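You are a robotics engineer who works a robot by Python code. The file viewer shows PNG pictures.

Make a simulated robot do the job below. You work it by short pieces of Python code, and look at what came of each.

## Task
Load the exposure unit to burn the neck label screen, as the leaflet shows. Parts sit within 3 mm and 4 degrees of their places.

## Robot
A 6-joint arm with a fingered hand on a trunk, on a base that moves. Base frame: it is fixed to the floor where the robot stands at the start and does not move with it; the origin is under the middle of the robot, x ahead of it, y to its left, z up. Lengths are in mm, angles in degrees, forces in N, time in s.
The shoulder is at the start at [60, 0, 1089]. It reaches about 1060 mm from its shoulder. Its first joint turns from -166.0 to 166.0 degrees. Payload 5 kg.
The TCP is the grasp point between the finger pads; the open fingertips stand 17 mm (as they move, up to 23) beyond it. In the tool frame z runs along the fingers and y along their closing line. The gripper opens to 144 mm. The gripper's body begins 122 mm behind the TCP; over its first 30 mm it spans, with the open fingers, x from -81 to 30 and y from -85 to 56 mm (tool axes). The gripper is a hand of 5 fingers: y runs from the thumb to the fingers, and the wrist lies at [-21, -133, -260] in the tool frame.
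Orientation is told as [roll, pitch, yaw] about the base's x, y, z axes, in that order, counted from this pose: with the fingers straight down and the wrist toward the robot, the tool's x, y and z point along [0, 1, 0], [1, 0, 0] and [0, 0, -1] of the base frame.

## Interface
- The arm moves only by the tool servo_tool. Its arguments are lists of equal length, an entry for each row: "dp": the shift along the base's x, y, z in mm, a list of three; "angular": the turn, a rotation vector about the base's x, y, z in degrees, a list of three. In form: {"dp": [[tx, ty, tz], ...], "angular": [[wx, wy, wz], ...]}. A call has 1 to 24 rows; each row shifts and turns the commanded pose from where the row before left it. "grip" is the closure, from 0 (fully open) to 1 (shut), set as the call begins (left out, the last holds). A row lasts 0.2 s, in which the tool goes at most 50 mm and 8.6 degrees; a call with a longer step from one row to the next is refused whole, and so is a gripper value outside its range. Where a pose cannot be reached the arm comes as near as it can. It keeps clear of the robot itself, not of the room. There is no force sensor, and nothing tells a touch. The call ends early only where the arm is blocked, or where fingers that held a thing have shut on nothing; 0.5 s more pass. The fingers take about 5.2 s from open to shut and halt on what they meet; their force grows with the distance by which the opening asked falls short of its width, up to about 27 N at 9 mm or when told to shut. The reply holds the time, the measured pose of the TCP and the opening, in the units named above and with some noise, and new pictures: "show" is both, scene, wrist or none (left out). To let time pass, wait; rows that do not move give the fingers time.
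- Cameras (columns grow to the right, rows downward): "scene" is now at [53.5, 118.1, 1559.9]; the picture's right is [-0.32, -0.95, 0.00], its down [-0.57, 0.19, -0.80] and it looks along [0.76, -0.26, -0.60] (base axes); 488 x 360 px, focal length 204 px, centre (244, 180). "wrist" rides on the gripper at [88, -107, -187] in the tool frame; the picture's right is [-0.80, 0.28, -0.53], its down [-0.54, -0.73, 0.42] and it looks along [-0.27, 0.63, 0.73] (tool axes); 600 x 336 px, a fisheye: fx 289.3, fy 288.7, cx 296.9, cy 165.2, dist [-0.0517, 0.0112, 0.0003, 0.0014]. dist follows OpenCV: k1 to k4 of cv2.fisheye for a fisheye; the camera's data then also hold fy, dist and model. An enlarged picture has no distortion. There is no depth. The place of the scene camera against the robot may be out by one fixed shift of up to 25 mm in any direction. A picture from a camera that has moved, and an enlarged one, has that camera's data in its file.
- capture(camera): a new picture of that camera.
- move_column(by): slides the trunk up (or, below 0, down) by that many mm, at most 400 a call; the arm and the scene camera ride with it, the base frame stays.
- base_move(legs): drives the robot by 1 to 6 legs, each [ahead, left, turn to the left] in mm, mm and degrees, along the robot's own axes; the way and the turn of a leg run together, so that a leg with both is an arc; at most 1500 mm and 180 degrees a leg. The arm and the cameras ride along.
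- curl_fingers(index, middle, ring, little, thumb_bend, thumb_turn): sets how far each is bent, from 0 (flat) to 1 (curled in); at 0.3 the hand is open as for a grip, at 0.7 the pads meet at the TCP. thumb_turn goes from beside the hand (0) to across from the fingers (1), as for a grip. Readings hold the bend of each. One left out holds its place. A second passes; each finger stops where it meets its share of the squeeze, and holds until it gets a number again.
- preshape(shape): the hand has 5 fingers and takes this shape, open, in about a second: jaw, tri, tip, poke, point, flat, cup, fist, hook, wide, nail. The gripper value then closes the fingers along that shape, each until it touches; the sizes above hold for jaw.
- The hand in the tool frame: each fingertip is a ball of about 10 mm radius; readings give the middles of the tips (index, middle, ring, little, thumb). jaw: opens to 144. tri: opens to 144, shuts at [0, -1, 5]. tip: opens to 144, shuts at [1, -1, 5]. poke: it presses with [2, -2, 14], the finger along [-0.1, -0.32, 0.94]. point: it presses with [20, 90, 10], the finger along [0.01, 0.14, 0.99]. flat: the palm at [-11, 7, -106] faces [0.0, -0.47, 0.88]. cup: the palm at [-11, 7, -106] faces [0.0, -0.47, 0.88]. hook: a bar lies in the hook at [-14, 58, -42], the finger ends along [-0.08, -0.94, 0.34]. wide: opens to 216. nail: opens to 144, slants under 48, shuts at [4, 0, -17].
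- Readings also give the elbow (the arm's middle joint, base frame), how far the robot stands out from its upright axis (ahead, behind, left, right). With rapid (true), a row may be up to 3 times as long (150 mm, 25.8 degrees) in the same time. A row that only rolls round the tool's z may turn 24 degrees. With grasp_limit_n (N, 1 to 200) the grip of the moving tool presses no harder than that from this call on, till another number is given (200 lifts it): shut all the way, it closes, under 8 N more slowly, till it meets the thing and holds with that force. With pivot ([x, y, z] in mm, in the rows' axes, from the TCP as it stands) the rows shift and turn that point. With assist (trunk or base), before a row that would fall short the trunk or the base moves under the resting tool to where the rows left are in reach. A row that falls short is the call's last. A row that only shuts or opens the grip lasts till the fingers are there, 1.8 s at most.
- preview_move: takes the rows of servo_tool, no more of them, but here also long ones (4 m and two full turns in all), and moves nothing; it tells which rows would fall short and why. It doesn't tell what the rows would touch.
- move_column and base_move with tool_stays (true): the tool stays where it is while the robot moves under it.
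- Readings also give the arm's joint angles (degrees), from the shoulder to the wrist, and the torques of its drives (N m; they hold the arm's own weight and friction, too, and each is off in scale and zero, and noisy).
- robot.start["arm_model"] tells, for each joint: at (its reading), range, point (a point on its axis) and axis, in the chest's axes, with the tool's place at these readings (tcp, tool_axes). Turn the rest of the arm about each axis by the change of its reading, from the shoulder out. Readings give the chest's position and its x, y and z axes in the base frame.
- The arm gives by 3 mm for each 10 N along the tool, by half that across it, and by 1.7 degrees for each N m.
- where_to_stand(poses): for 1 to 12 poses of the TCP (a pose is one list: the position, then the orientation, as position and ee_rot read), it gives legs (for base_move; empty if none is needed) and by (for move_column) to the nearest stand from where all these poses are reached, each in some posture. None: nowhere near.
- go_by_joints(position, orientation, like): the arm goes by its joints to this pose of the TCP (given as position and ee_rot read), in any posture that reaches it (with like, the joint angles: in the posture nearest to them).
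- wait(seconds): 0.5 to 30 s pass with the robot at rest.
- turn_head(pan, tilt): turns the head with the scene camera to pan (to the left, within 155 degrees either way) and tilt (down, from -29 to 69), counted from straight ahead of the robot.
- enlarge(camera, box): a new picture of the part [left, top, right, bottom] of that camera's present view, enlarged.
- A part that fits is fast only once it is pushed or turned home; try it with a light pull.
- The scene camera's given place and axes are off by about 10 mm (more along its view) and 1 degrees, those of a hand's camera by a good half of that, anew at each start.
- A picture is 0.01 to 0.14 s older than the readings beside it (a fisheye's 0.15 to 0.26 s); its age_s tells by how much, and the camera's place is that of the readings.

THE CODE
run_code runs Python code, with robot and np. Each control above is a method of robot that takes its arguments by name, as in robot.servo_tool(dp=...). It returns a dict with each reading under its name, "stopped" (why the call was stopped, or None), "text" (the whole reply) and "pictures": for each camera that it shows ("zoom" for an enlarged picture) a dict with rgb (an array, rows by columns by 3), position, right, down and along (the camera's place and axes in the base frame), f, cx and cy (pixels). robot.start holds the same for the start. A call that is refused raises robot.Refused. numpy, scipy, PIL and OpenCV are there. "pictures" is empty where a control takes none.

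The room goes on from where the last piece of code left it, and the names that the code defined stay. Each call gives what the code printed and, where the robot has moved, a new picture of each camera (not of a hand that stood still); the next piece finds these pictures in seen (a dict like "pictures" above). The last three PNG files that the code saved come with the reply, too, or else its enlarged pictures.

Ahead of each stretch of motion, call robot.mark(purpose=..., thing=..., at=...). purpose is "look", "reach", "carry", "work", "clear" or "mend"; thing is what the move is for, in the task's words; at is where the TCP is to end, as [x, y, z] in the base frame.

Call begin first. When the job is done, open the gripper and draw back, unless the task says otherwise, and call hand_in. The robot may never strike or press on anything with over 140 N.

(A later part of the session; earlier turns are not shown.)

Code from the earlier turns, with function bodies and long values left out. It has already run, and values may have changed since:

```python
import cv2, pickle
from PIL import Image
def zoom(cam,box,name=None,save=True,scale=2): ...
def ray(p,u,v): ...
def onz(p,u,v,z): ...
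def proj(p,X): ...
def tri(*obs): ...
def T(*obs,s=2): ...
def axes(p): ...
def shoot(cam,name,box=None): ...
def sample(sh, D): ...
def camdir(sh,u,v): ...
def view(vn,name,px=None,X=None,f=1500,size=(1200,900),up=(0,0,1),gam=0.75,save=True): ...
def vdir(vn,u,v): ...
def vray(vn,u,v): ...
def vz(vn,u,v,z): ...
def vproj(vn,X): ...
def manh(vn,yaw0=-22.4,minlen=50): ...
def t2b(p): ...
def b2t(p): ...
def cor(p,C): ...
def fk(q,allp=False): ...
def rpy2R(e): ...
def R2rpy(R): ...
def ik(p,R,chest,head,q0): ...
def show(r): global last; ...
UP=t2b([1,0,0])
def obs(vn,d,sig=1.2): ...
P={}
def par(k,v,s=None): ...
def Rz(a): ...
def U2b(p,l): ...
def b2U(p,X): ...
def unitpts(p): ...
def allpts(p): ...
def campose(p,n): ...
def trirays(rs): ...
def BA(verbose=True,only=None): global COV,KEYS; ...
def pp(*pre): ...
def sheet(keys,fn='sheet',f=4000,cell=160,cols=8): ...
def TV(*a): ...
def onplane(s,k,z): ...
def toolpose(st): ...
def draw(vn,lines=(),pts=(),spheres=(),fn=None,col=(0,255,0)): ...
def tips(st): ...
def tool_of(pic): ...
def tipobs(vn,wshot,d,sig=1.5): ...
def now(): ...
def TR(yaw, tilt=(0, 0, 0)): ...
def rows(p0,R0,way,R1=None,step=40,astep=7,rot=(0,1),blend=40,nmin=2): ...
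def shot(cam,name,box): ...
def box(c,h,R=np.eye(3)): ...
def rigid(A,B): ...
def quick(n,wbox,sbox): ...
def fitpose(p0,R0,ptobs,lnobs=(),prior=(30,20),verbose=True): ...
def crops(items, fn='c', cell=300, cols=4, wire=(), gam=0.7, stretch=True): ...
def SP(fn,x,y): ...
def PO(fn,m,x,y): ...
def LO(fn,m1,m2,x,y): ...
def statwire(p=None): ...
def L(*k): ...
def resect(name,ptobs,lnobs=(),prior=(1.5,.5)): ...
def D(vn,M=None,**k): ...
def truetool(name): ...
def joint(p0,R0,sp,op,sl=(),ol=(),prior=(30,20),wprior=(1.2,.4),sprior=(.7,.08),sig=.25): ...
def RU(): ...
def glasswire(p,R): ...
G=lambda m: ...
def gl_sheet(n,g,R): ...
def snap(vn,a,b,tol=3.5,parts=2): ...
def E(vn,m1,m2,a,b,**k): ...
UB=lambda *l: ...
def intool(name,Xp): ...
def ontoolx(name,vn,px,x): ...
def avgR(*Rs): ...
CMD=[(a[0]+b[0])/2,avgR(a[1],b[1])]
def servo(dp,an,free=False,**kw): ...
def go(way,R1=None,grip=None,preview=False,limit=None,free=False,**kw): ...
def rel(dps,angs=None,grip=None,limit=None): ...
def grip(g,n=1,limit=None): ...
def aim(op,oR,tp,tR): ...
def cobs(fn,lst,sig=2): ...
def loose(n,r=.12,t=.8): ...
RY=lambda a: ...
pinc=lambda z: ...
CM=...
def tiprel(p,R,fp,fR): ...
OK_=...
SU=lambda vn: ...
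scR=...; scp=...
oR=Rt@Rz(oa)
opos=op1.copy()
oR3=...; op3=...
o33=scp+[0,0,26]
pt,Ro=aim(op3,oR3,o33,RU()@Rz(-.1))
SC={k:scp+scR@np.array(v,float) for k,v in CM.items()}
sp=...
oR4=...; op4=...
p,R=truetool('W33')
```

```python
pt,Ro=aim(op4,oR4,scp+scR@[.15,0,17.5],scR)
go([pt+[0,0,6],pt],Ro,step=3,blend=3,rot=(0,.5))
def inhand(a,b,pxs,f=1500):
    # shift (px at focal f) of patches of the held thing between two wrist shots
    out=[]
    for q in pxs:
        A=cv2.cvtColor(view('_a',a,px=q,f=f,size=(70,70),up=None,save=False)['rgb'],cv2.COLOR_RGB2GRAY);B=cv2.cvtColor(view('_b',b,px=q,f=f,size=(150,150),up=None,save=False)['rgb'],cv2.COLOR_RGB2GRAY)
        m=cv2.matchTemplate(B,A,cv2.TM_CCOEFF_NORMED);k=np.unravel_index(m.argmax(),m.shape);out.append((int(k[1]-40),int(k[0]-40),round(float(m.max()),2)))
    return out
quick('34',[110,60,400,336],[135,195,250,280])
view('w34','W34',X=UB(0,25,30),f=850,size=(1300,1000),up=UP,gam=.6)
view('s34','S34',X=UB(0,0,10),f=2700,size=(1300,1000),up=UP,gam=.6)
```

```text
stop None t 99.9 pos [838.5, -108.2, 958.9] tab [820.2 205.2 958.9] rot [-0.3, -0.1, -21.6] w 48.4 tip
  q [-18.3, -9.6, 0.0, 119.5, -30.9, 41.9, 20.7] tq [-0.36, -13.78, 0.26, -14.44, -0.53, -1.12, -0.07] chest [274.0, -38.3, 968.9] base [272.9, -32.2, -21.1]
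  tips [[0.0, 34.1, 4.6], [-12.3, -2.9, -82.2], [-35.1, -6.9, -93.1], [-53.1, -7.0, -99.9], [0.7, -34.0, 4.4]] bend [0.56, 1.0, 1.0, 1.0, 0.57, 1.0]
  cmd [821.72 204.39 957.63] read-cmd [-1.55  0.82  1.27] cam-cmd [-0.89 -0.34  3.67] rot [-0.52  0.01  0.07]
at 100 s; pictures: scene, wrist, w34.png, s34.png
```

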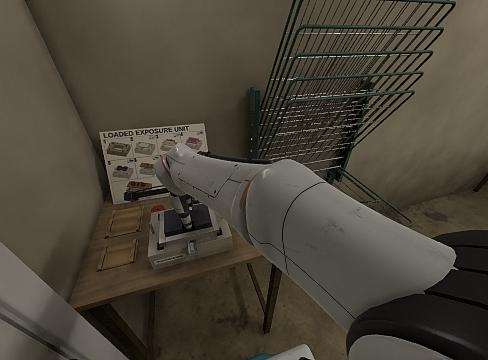

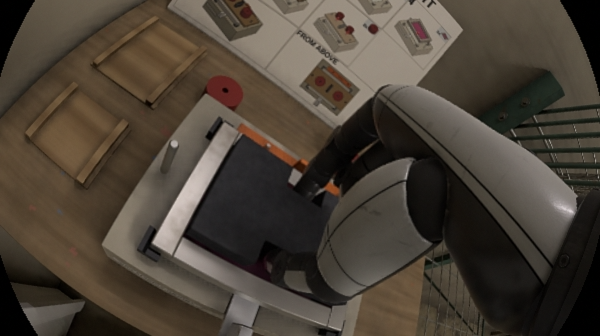

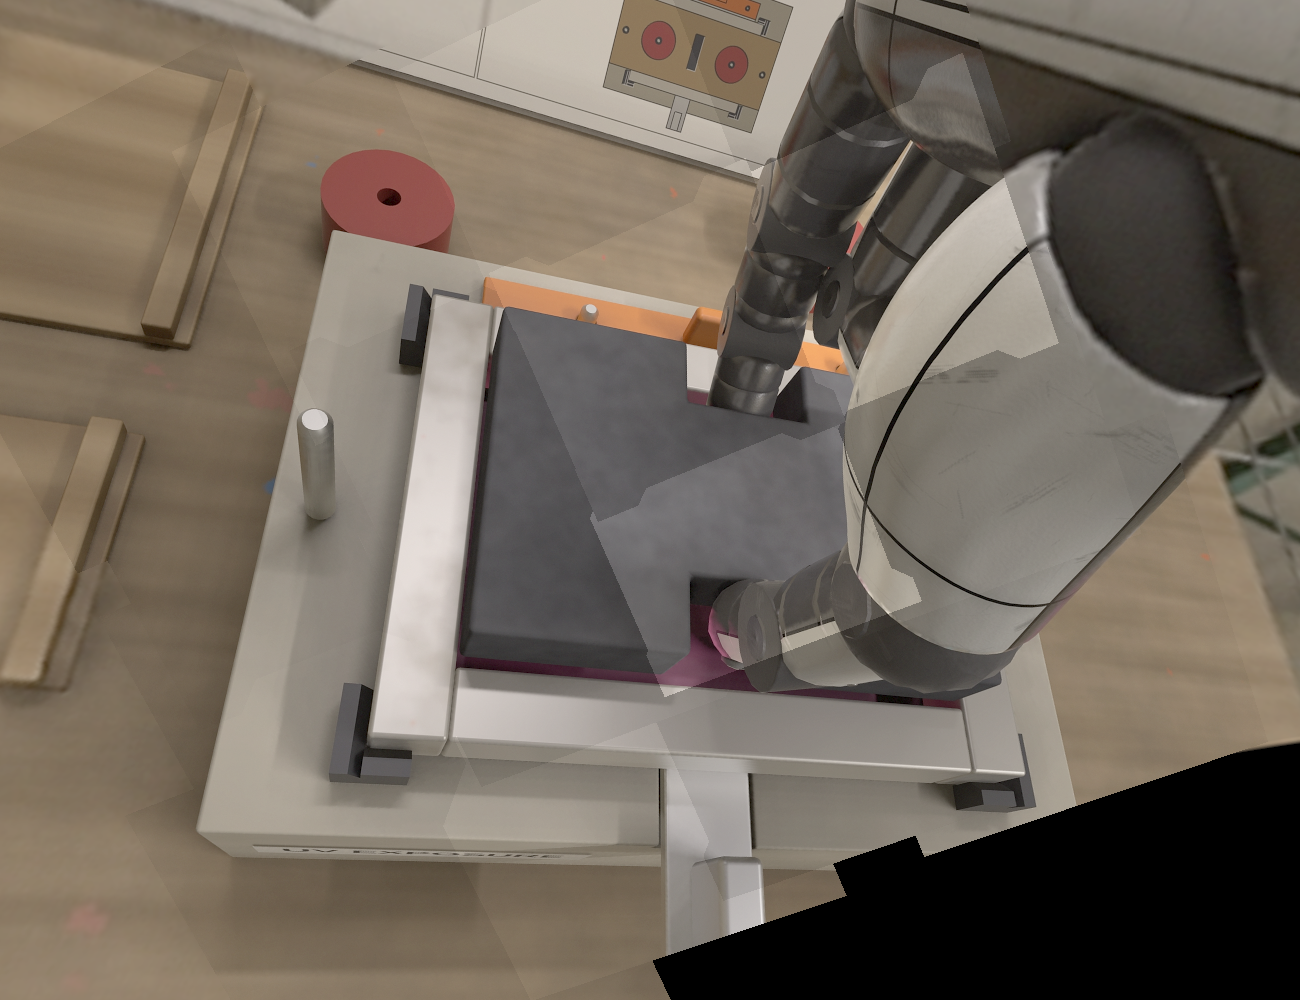

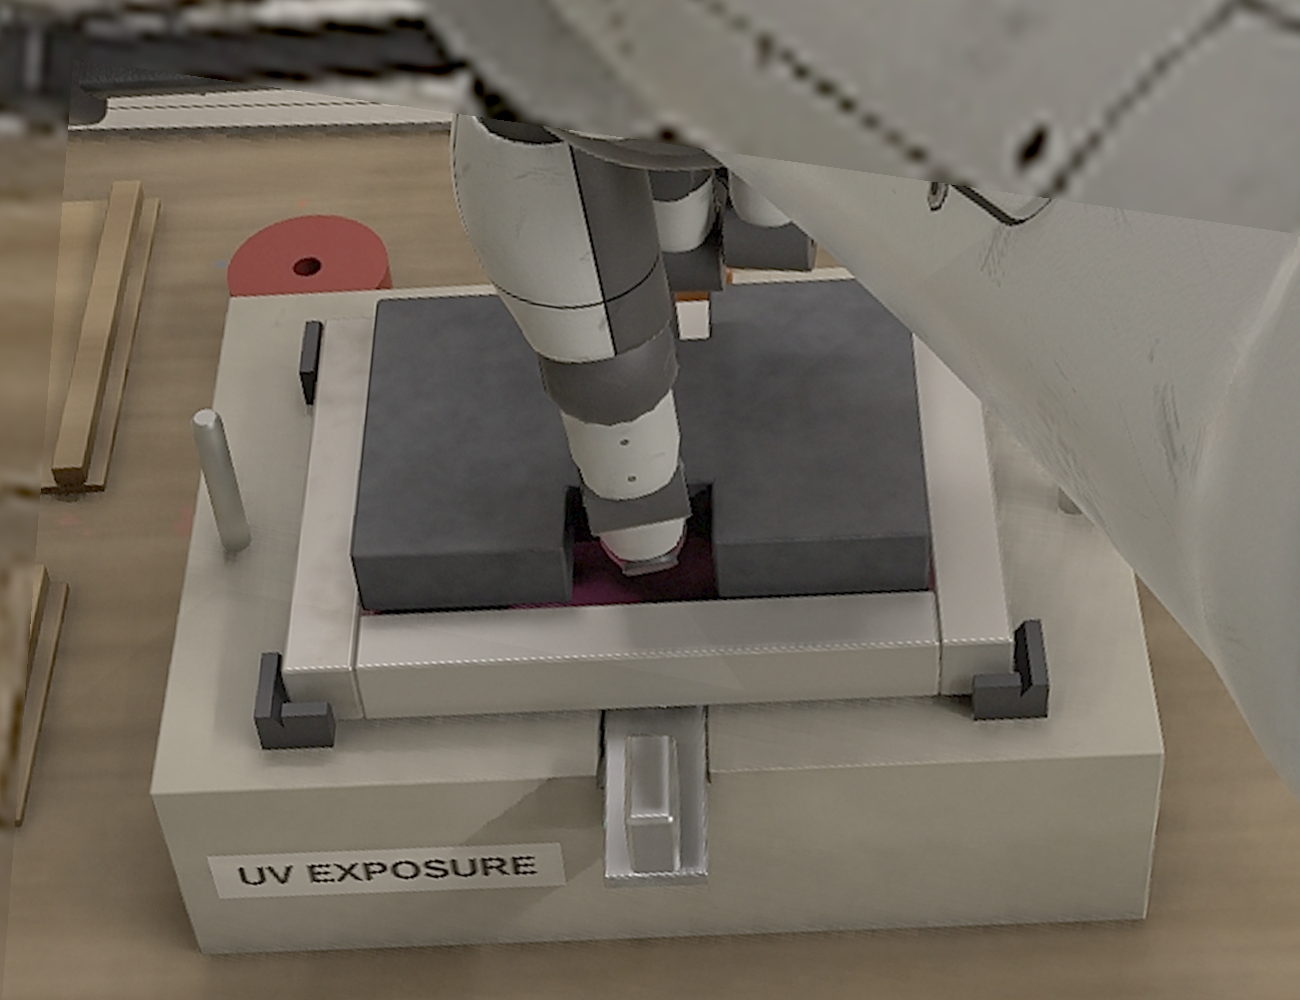

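```python
sp=D('w34',uFL=(197,830),uBL=(333,230),dowL=(315,419),WL=(389,197),pinL=(591,309))+SU('s34')+D('w34',SC,cFL=(367,734),cBL=(434,294),ciFL=(457,668),ciFR=(963,709),cFR=(1025,774))+D('s34',SC,cFL=(284,670),ciFL=(359,617),cFR=(1012,639),ciFR=(934,591))
op5,oR5=joint(op4-[0,0,7],RU(),sp,D('w34',OK_,oBL=(507,307),oFL=(469,632),omBL=(687,343),onBL=(688,403),onFL=(691,575),omFL=(690,651),omBR=(805,367),onBR=(808,423))+D('s34',OK_,oBL=(378,300),oFL=(351,558),onFL=(568,486),omFL=(565,549),omFR=(715,542),onFR=(713,483),oFR=(931,534),omBR=(710,287),onBR=(710,338)),wprior=(1.5,.4))
print('rel screen',(op5-scp)@scR)
for k in('oFL','oFR','oBL','oBR'): print(k,(op5+oR5@(np.array(OK_[k])+[0,0,-21])-scp)@scR)
Xp,e=trirays([vray('w34',461,655),vray('s34',361,612)]);print('FL bottom',(Xp-scp)@scR,(Xp-op5)@oR5,e)
Xp,e=trirays([vray('w34',663,671),vray('s34',572,603)]);print('mFL bottom',(Xp-scp)@scR,(Xp-op5)@oR5,e)
crops([('W34',scp+scR@[-46,66,0],4000,'FL'),('S34',scp+scR@[-46,66,0],11000,'FL'),('S34',scp+scR@[-46,-66,0],11000,'FR'),('W34',scp+scR@[46,70,0],4000,'BL'),('W34',scp+scR@[46,-20,5],4000,'back notch'),('S34',scp+scR@[46,-20,5],11000,'back notch')],cell=400,cols=3,gam=.5)
```

```text
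S34 shift [-0.33  0.17  0.72  0.02  0.08 -0.06]
W34 shift [ 0.55  0.93 -0.12 -0.03 -0.04 -0.04]
pose [822.79 204.74 960.09] in unit [ 0.29  0.25 41.79] rpy [ 0.07 -1.57 -0.36] sd [0.25 0.11 0.3  0.19 0.17 0.1 ]
 res [0.4 0.1 0.  0.  0.3 0.2 0.3 0.5 0.4 0.2 0.3 0.6 0.3 0.7 0.1 0.5 0.5 0.3
 0.3 0.1 0.2 0.4 0.1 0.1 0.5 0.7 0.4 0.5 0.2 0.5 0.6 0.4 0.2 0.4 0.3 0.6
 0.4] []
rel screen [ 0.66 -0.15 20.54]
oFL [-44.42  71.1   -1.55]
oFR [-45.04 -70.9   -1.91]
oBL [47.54 70.69  1.01]
oBR [ 46.92 -71.3    0.66]
FL bottom [-44.49  71.52  -1.31] [-46.06  71.42 -20.75] [0.5, 0.5]
mFL bottom [-43.55  18.46  -2.53] [-44.92  18.36 -21.87] [0.3, 0.3]
at 100 s; pictures: c.png
```

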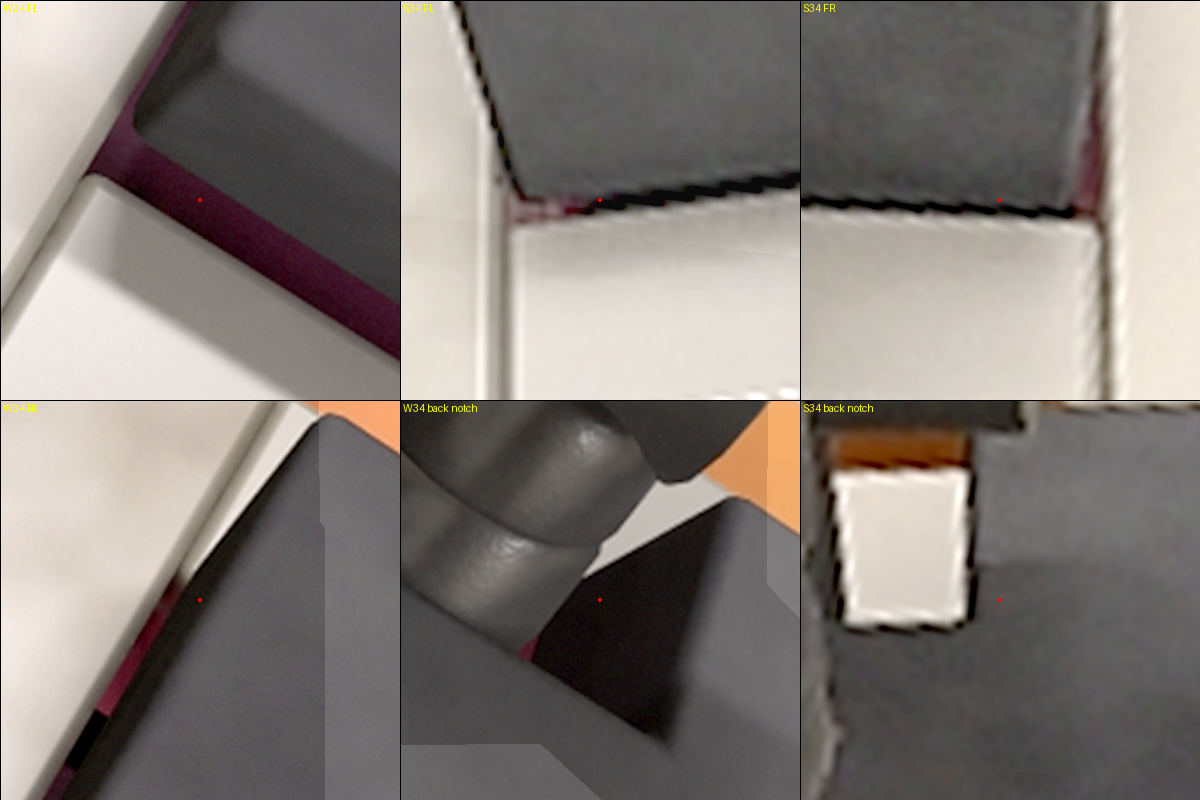

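```python
r=rel([[-.8,0,1.4],[-.7,0,.3],[0,0,-1.5],[0,0,-2]],[[0,0,.15],[0,0,.1],[0,0,0],[0,0,0]])
if r['joint torques'][5]<-1.55:
    r=rel([[.2,0,-2.5],[.1,0,-3.5],[0,0,-3.5],[0,0,-2.5]])
quick('35',[110,60,400,336],[135,195,250,280])
view('w35','W35',X=UB(0,25,20),f=850,size=(1300,1000),up=UP,gam=.6)
view('s35','S35',X=UB(0,0,10),f=2700,size=(1300,1000),up=UP,gam=.6)
```

```text
stop None t 100.9 pos [837.8, -108.5, 957.2] tab [819.6 204.7 957.2] rot [-0.6, 0.1, -21.6] w 48.4 tip
  q [-18.5, -9.7, 0.0, 120.0, -31.0, 41.8, 20.8] tq [-0.43, -15.18, 0.41, -16.07, -0.72, -1.48, 0.14] chest [274.2, -38.3, 968.8] base [273.0, -32.2, -21.1]
  tips [[0.0, 34.1, 4.6], [-12.3, -2.9, -82.2], [-35.1, -6.9, -93.1], [-53.1, -7.0, -99.9], [-0.6, -35.1, 4.2]] bend [0.56, 1.0, 1.0, 1.0, 0.58, 1.0]
  cmd [820.22 204.39 955.83] read-cmd [-0.59  0.28  1.37] cam-cmd [-0.62  0.3   1.3 ] rot [-0.68  0.19 -0.12]
at 101 s; pictures: scene, wrist, w35.png, s35.png
```

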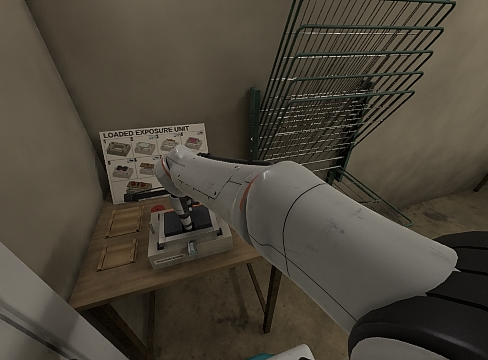

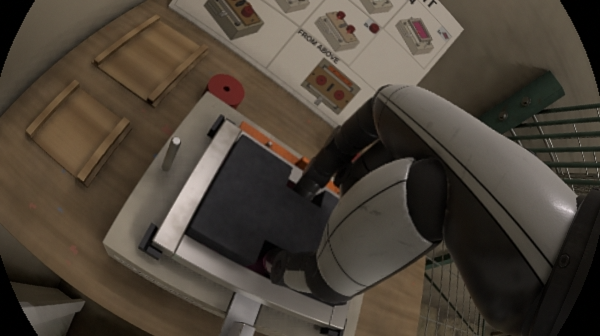

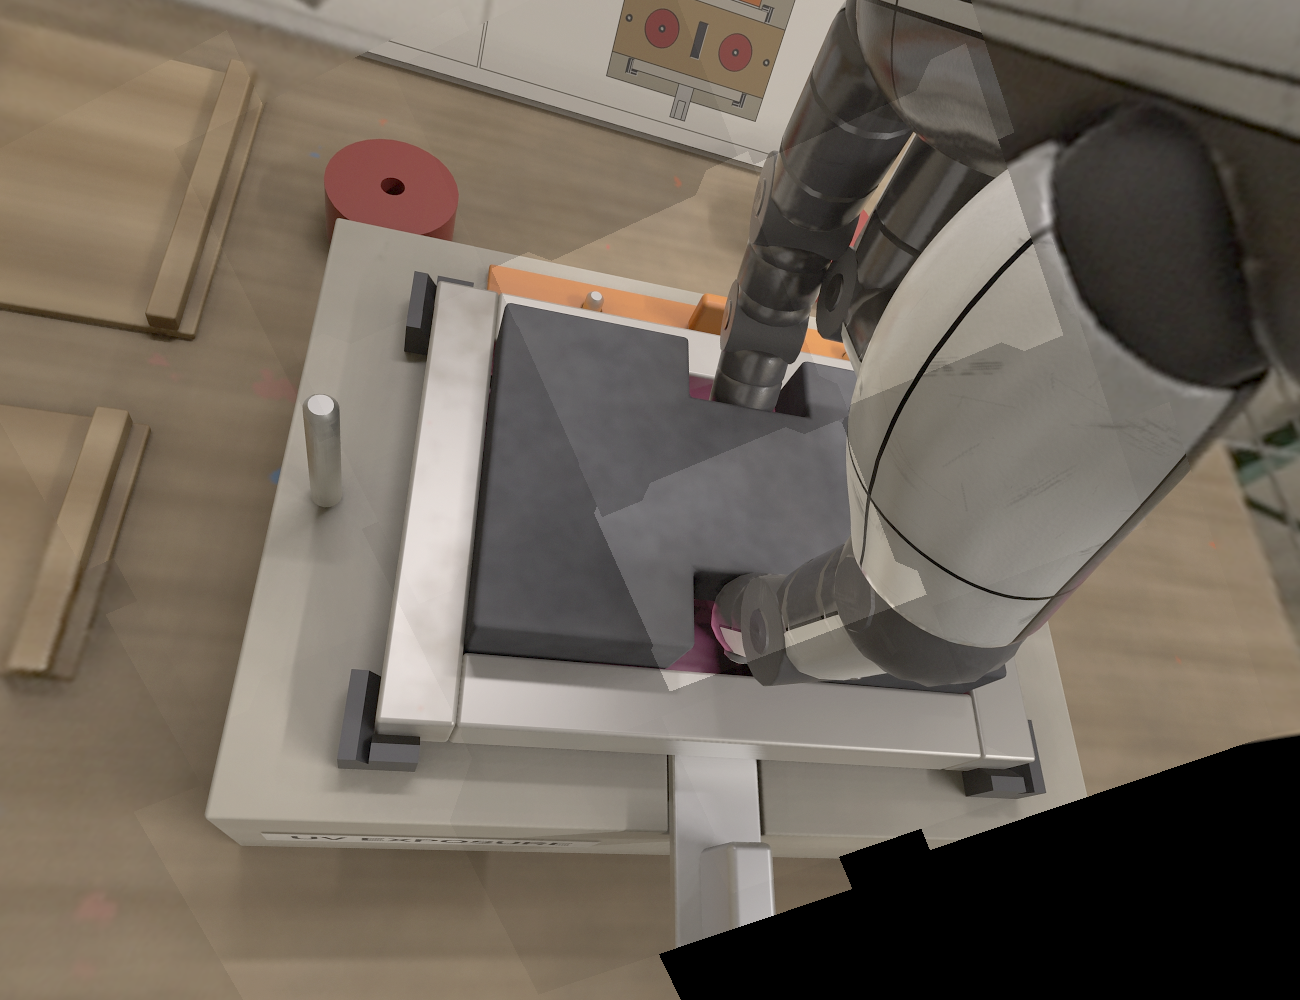

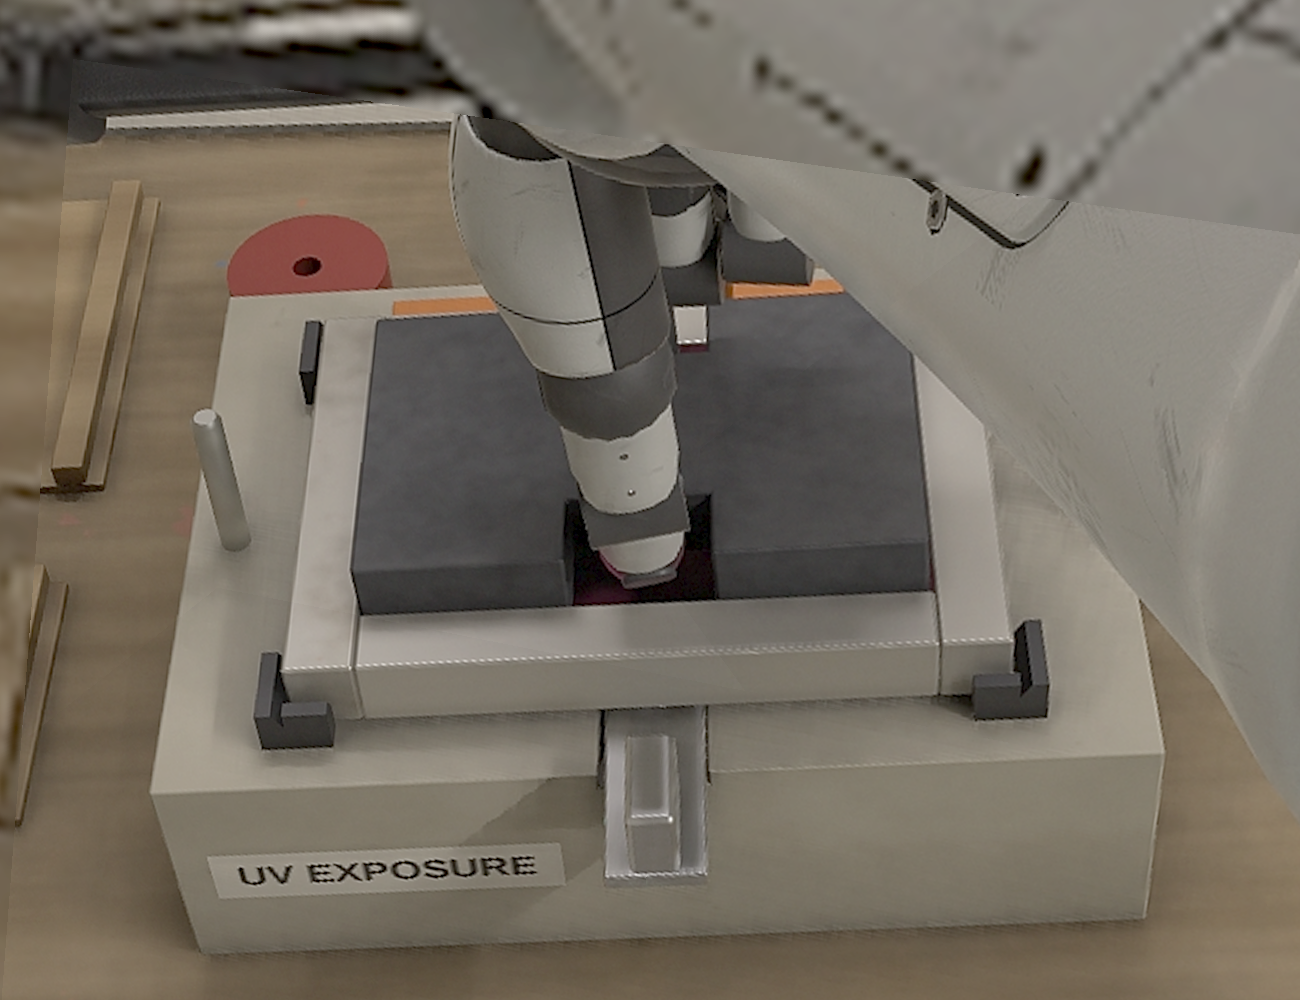

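```python
sp=D('w35',uFL=(206,816),uBL=(338,218),dowL=(321,404),WL=(393,186),pinL=(597,296))+SU('s35')+D('w35',SC,cFL=(376,720),cBL=(439,281),ciFL=(465,653),ciFR=(972,694),cFR=(1034,760))+D('s35',SC,cFL=(284,670),ciFL=(359,617),cFR=(1012,639),ciFR=(934,591))
op6,oR6=joint(op4-[0,0,10],RU(),sp,D('w35',OK_,oBL=(508,303),oFL=(473,626),omBL=(688,338),onBL=(690,398),onFL=(694,570),omFL=(694,645),omBR=(807,361),onBR=(810,417))+D('s35',OK_,oBL=(377,320),oFL=(351,573),onFL=(566,500),omFL=(564,561),omFR=(714,554),onFR=(711,494),oFR=(930,542),omBR=(708,302),onBR=(709,351)),wprior=(1.5,.4))
e=(op6-scp)@scR;print('rel screen',e)
B=np.array([(op6+oR6@(np.array(OK_[k])+[0,0,-21])-scp)@scR for k in('oFL','oFR','oBL','oBR')]);print(B)
```

```text
S35 shift [-0.83  0.16  0.94  0.04  0.05 -0.08]
W35 shift [-0.71  0.8   1.18 -0.06 -0.28 -0.09]
pose [821.36 205.26 957.13] in unit [-1.13  0.77 38.83] rpy [-0.71 -1.02 -0.27] sd [0.26 0.11 0.31 0.21 0.2  0.11]
 res [0.3 0.2 0.2 0.1 0.4 0.1 0.3 0.7 0.4 0.3 0.5 0.7 0.5 0.6 0.3 1.  0.6 0.1
 0.4 0.  0.7 0.5 0.4 0.2 0.5 0.6 0.6 0.4 1.  0.5 0.2 0.3 0.2 0.4 0.4 1.2
 0.3] []
rel screen [-0.76  0.37 17.59]
[[-46.15  71.27  -5.04]
 [-46.59 -70.72  -3.46]
 [ 45.83  71.    -3.36]
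 [ 45.39 -70.99  -1.78]]
at 101 s; pictures: none, as the robot has not moved
```

```python
r=rel([[.2,-.1,-1.5],[.1,0,-2],[0,0,-1.5]],[[.2,.2,.1],[.2,.2,0],[0,.1,0]])
if r['joint torques'][5]<-1.2:
    r=rel([[.2,0,-2],[.1,0,-3],[0,0,-2.6],[0,0,-1.4]])
quick('36',[110,60,400,336],[135,195,250,280])
view('w36','W36',X=UB(0,25,20),f=850,size=(1300,1000),up=UP,gam=.6)
view('s36','S36',X=UB(0,0,10),f=2700,size=(1300,1000),up=UP,gam=.6)
```

```text
stop None t 102.0 pos [838.6, -108.5, 950.3] tab [820.4 205.  950.3] rot [0.2, 0.3, -21.5] w 48.4 tip
  q [-17.8, -9.3, 0.0, 120.4, -29.1, 40.5, 20.0] tq [0.21, -16.3, 0.4, -16.34, -0.54, -1.82, 0.05] chest [274.1, -38.4, 968.9] base [272.9, -32.2, -21.1]
  tips [[0.0, 34.1, 4.6], [-12.3, -2.9, -82.2], [-35.1, -6.9, -93.1], [-53.1, -7.0, -99.9], [1.2, -34.0, 4.1]] bend [0.56, 1.0, 1.0, 1.0, 0.58, 1.0]
  cmd [820.52 204.29 950.83] read-cmd [-0.15  0.68 -0.53] cam-cmd [-0.86  0.75  0.38] rot [-0.33  0.04 -0.11]
stop None t 103.0 pos [840.1, -107.7, 943.3] tab [821.5 206.3 943.3] rot [0.2, 0.3, -21.5] w 48.2 tip
  q [-17.8, -8.8, 0.0, 121.0, -29.3, 39.3, 21.0] tq [-0.82, -14.63, 0.76, -15.01, -0.32, -1.37, 0.08] chest [274.1, -38.4, 968.9] base [273.0, -32.2, -21.1]
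  tips [[0.0, 34.1, 4.6], [-12.3, -2.9, -82.2], [-35.1, -6.9, -93.1], [-53.1, -7.0, -99.9], [-0.3, -34.3, 4.3]] bend [0.56, 1.0, 1.0, 1.0, 0.58, 1.0]
  cmd [820.82 204.29 941.83] read-cmd [0.66 1.97 1.47] cam-cmd [0.12 0.41 1.3 ] rot [-0.29  0.03 -0.1 ]
at 103 s; pictures: scene, wrist, w36.png, s36.png
```

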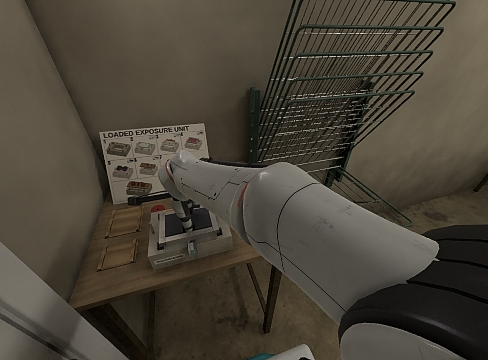

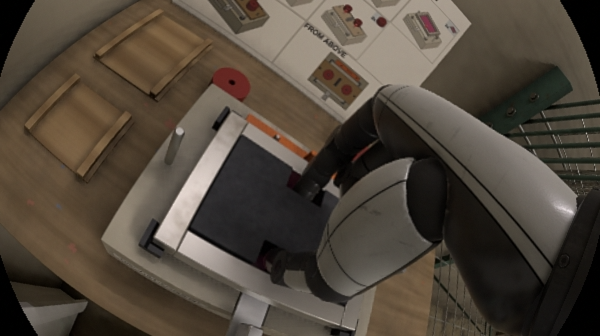

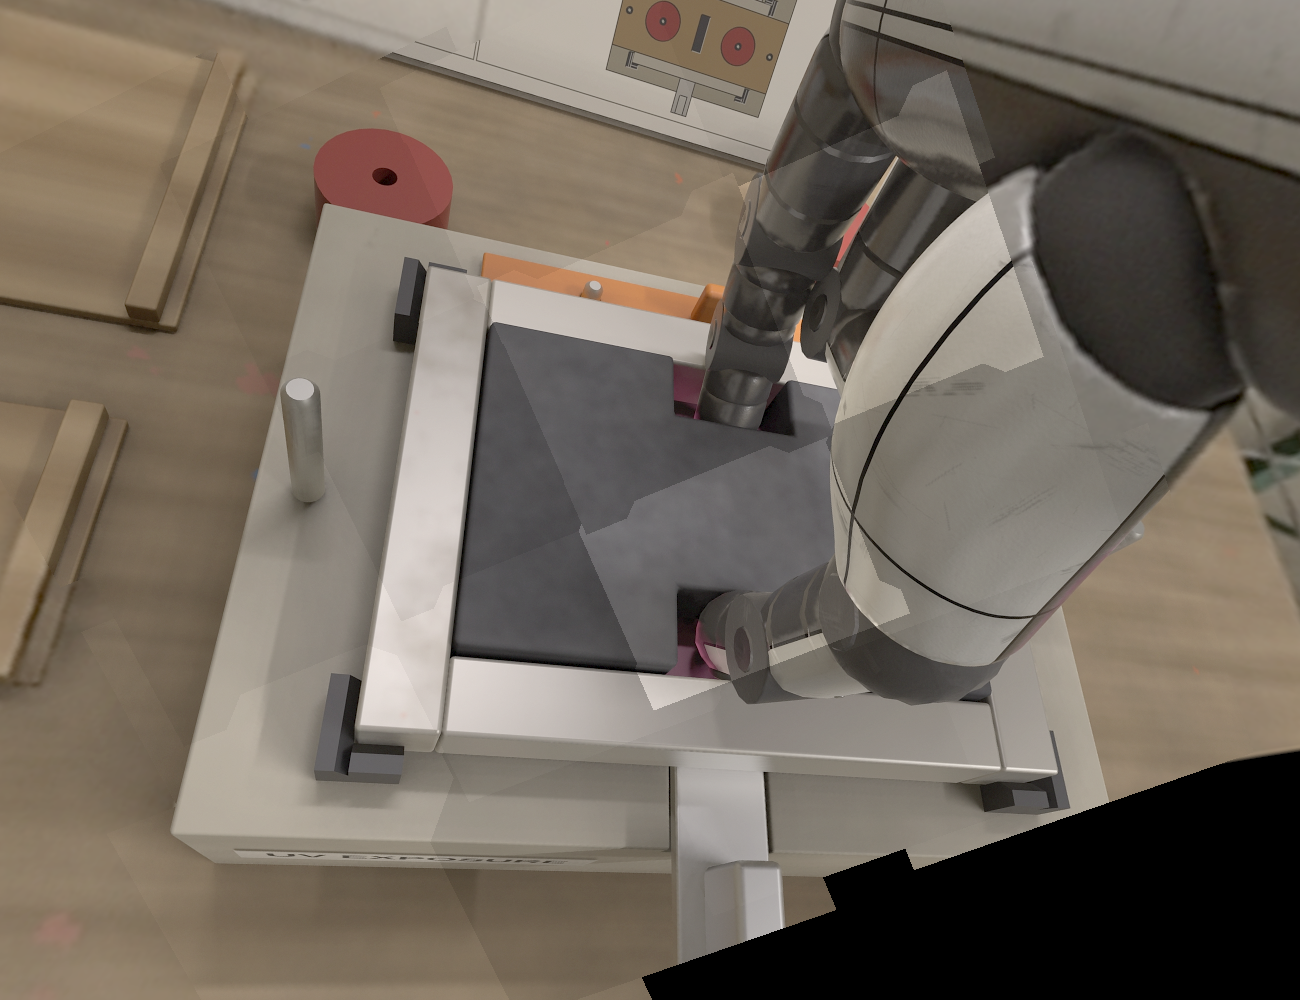

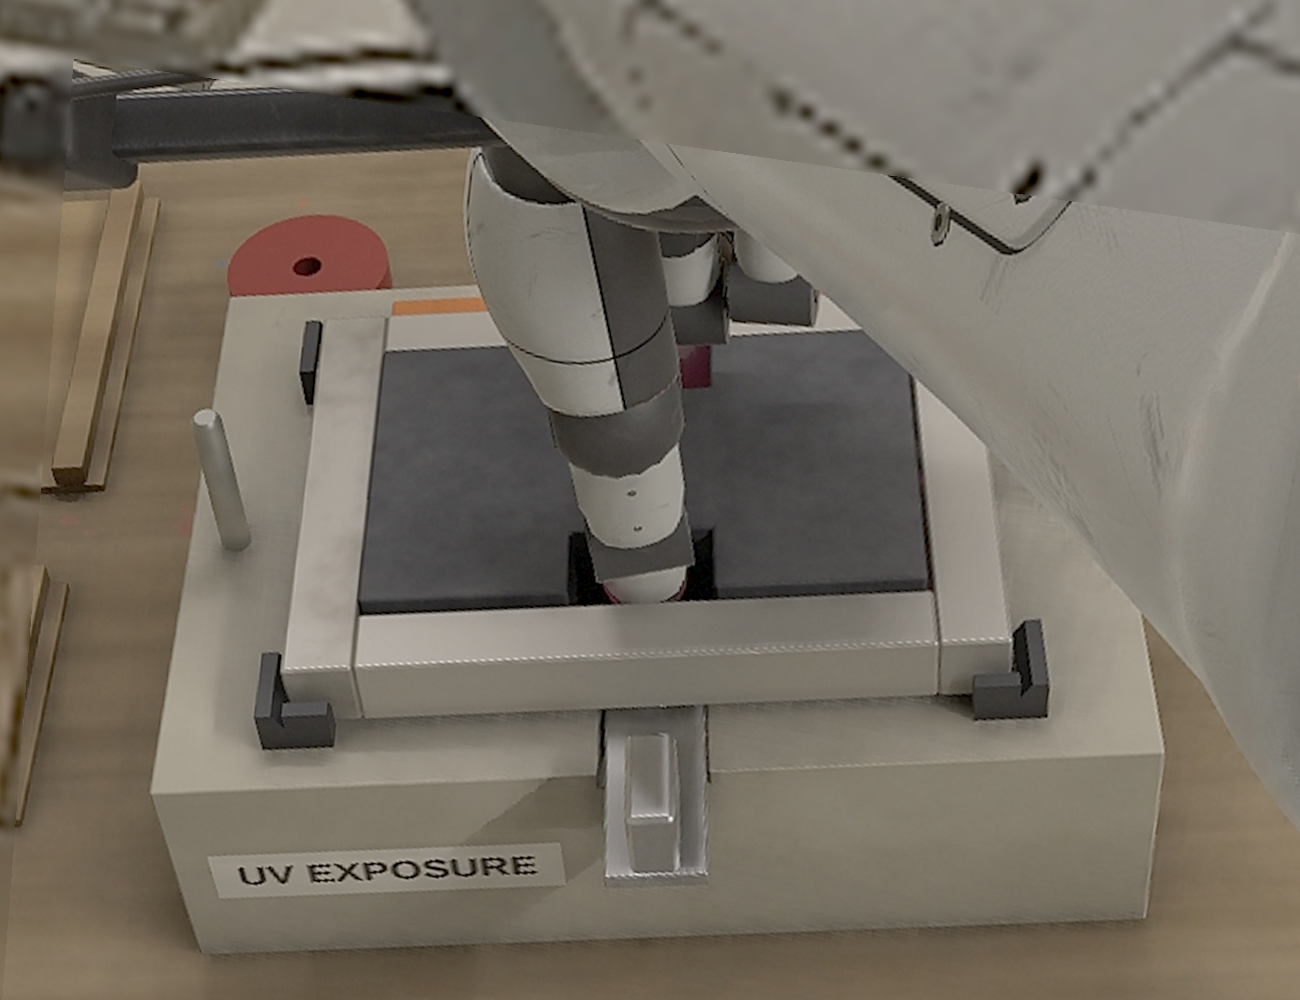

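```python
robot.mark(purpose='clear',thing='foam pad',at=(CMD[0]+[0,0,60]).tolist())
grip(.633,n=2)
r=rel([[0,0,2],[0,0,4],[0,0,5],[0,0,3]])
quick('37',[170,110,400,336],[135,195,250,280])
view('w37','W37',X=UB(0,25,20),f=850,size=(1300,1000),up=UP,gam=.6)
view('s37','S37',X=UB(0,0,10),f=2700,size=(1300,1000),up=UP,gam=.6)
```

```text
stop None t 104.1 pos [840.3, -107.7, 943.2] tab [821.7 206.3 943.2] rot [0.4, 0.3, -21.4] w 52.2 tip
  q [-17.8, -8.8, 0.0, 121.1, -29.4, 39.1, 21.2] tq [0.12, -14.61, 0.77, -14.48, -0.64, -1.47, 0.12] chest [274.0, -38.3, 968.9] base [272.9, -32.2, -21.1]
  tips [[0.3, 35.0, 4.2], [-12.3, -2.9, -82.2], [-35.1, -6.9, -93.1], [-53.1, -7.0, -99.9], [-0.3, -34.3, 4.3]] bend [0.56, 1.0, 1.0, 1.0, 0.56, 1.0]
  cmd [820.82 204.29 941.83] read-cmd [0.84 2.04 1.37] cam-cmd [0.24 0.49 1.23] rot [-0.16 -0.03 -0.09]
stop None t 105.4 pos [839.8, -109.0, 957.0] tab [821.7 204.9 957. ] rot [0.3, 0.3, -21.4] w 52.3 tip
  q [-17.8, -9.3, 0.0, 119.7, -29.0, 41.4, 19.3] tq [0.47, -15.53, 0.21, -16.73, -0.62, -1.81, -0.04] chest [274.1, -38.3, 968.9] base [272.9, -32.2, -21.1]
  tips [[-0.4, 35.7, 5.4], [-12.3, -2.9, -82.2], [-34.9, -6.9, -93.9], [-53.1, -7.0, -99.9], [0.4, -38.6, 4.9]] bend [0.55, 1.0, 1.0, 1.0, 0.56, 1.0]
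  cmd [820.82 204.29 955.83] read-cmd [0.85 0.65 1.17] cam-cmd [0.61 1.23 0.69] rot [-0.26 -0.03 -0.07]
at 105 s; pictures: scene, wrist, w37.png, s37.png
```

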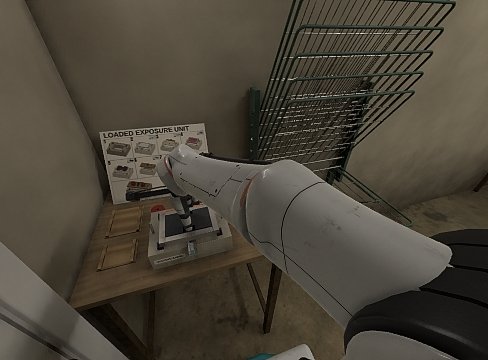

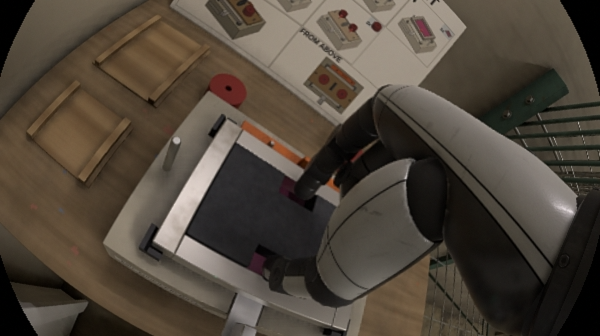

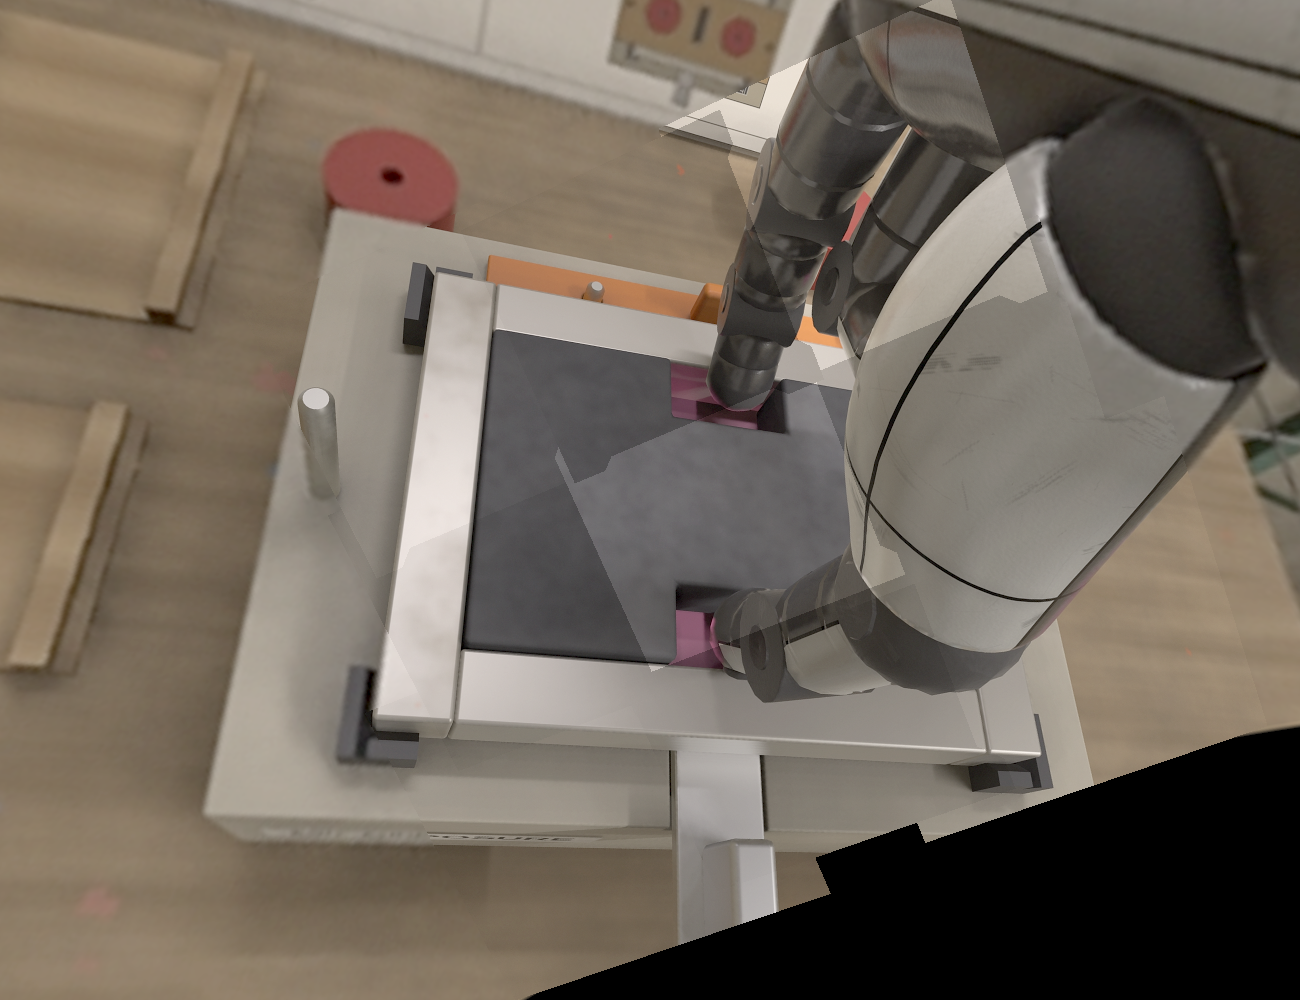

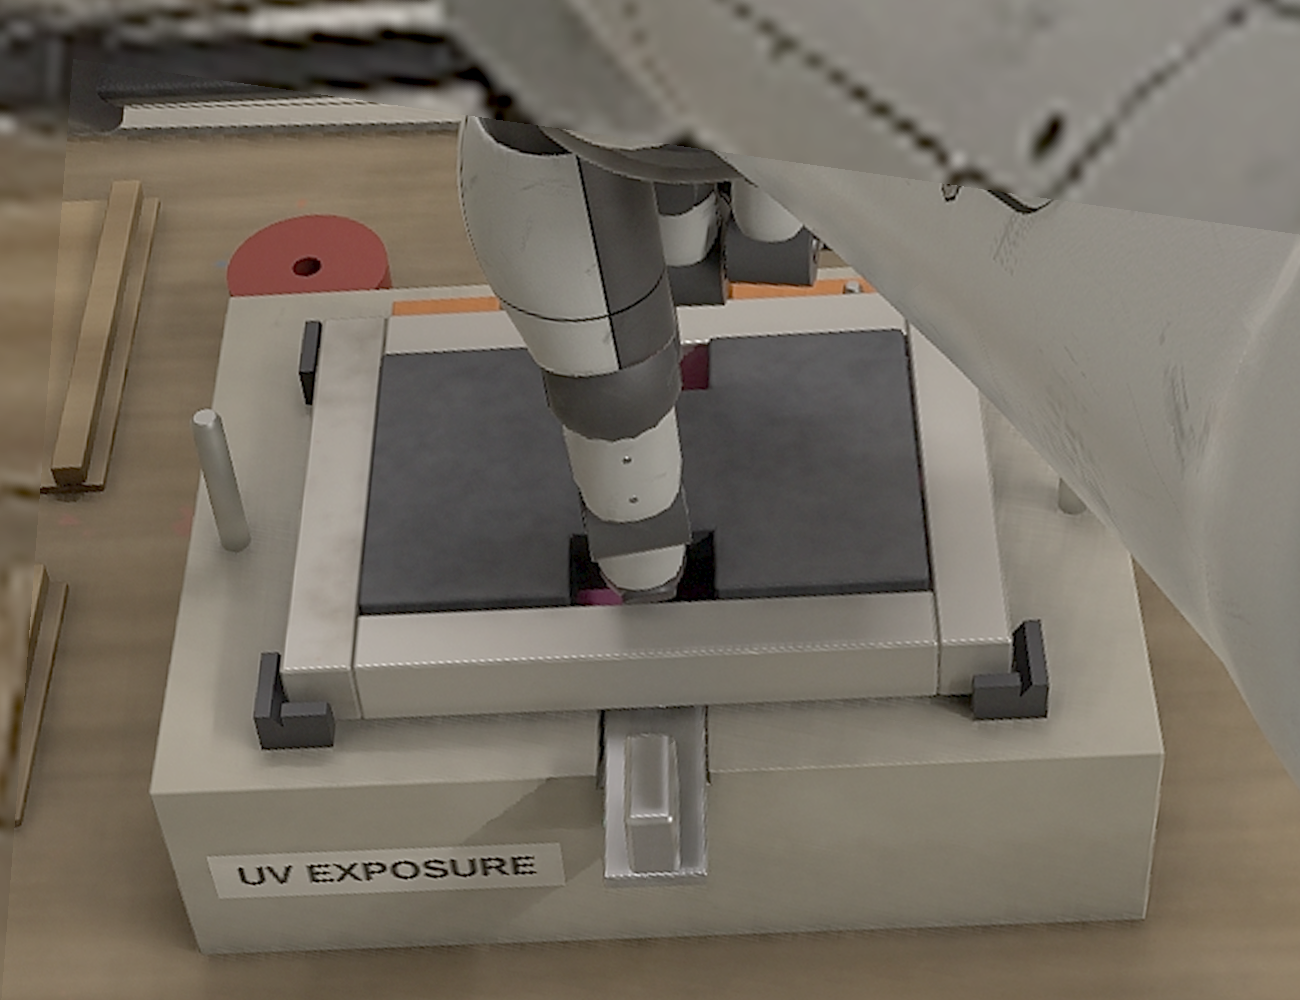

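```python
print(robot.start['text'][:1500])
r=robot.capture(camera='scene');Image.fromarray(r['pictures']['scene']['rgb']).resize((1464,1080),Image.LANCZOS).save('sc.png')
quick('38',None,[150,160,290,240])
X=allpts(P)
view('b38','S38',X=t2b([1138,-31,857]),f=3200,size=(1300,1000),up=UP)
view('w38','S38',X=t2b([1003,218,870]),f=3200,size=(1300,700),up=UP)
print({k:b2t(X[k]).round(1) for k in X if k[0] in 'bW'})
```

```text
t: 0.0
position: [537.7, 15.7, 1193.2]
ee_rot: [0.0, 0.1, 0.0]
width: 143.8
shape: jaw
bend: [0.3, 0.3, 0.3, 0.3, 0.3, 0.97]
fingertips: [[8.7, 81.2, 5.2], [-15.9, 82.5, 5.1], [-39.8, 82.2, -0.1], [-60.8, 79.8, -26.2], [1.0, -82.3, 2.8]]
joint angles: [1.0, -17.2, 0.0, 110.3, -14.8, 58.3, -16.9]
joint torques: [0.48, -13.09, 0.38, -16.94, 0.07, -1.97, -0.02]
elbow: [-8.9, -1.0, 1437.7]
trunk travel left (down, up): [-498.0, 92.0]
robot x, y, heading: [2.0, -0.5, 0.3]
stands out: [646.0, 319.0, 319.0, 319.0]
chest position: [0.2, 0.5, 1087.5]
chest axes: [[1.0, 0.0, -0.0004], [0.0, 1.0, -0.0004], [0.0004, 0.0004, 1.0]]
head pan, tilt: [-18.7, 36.7]
{'bFL': array([1013.5,   19.6,  857.2]), 'WR': array([1022.4,  118.5,  876.8]), 'bFR': array([1013.2,  -80.3,  857.2]), 'WL': array([983.4, 318.7, 876.8]), 'bh1': array([1026.5,  -30.8,  857.2]), 'bhFRb': array([1133.2,  -55.8,  858. ]), 'bp1': array([1079. ,  -30.9,  874.7]), 'bhFR': array([1136.8,  -57. ,  878.4]), 'bhBR': array([1146.4,  -56.3,  880.7]), 'bp2': array([1199.4,  -31.1,  874.7])}
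at 105 s; pictures: sc.png, b38.png, w38.png
```

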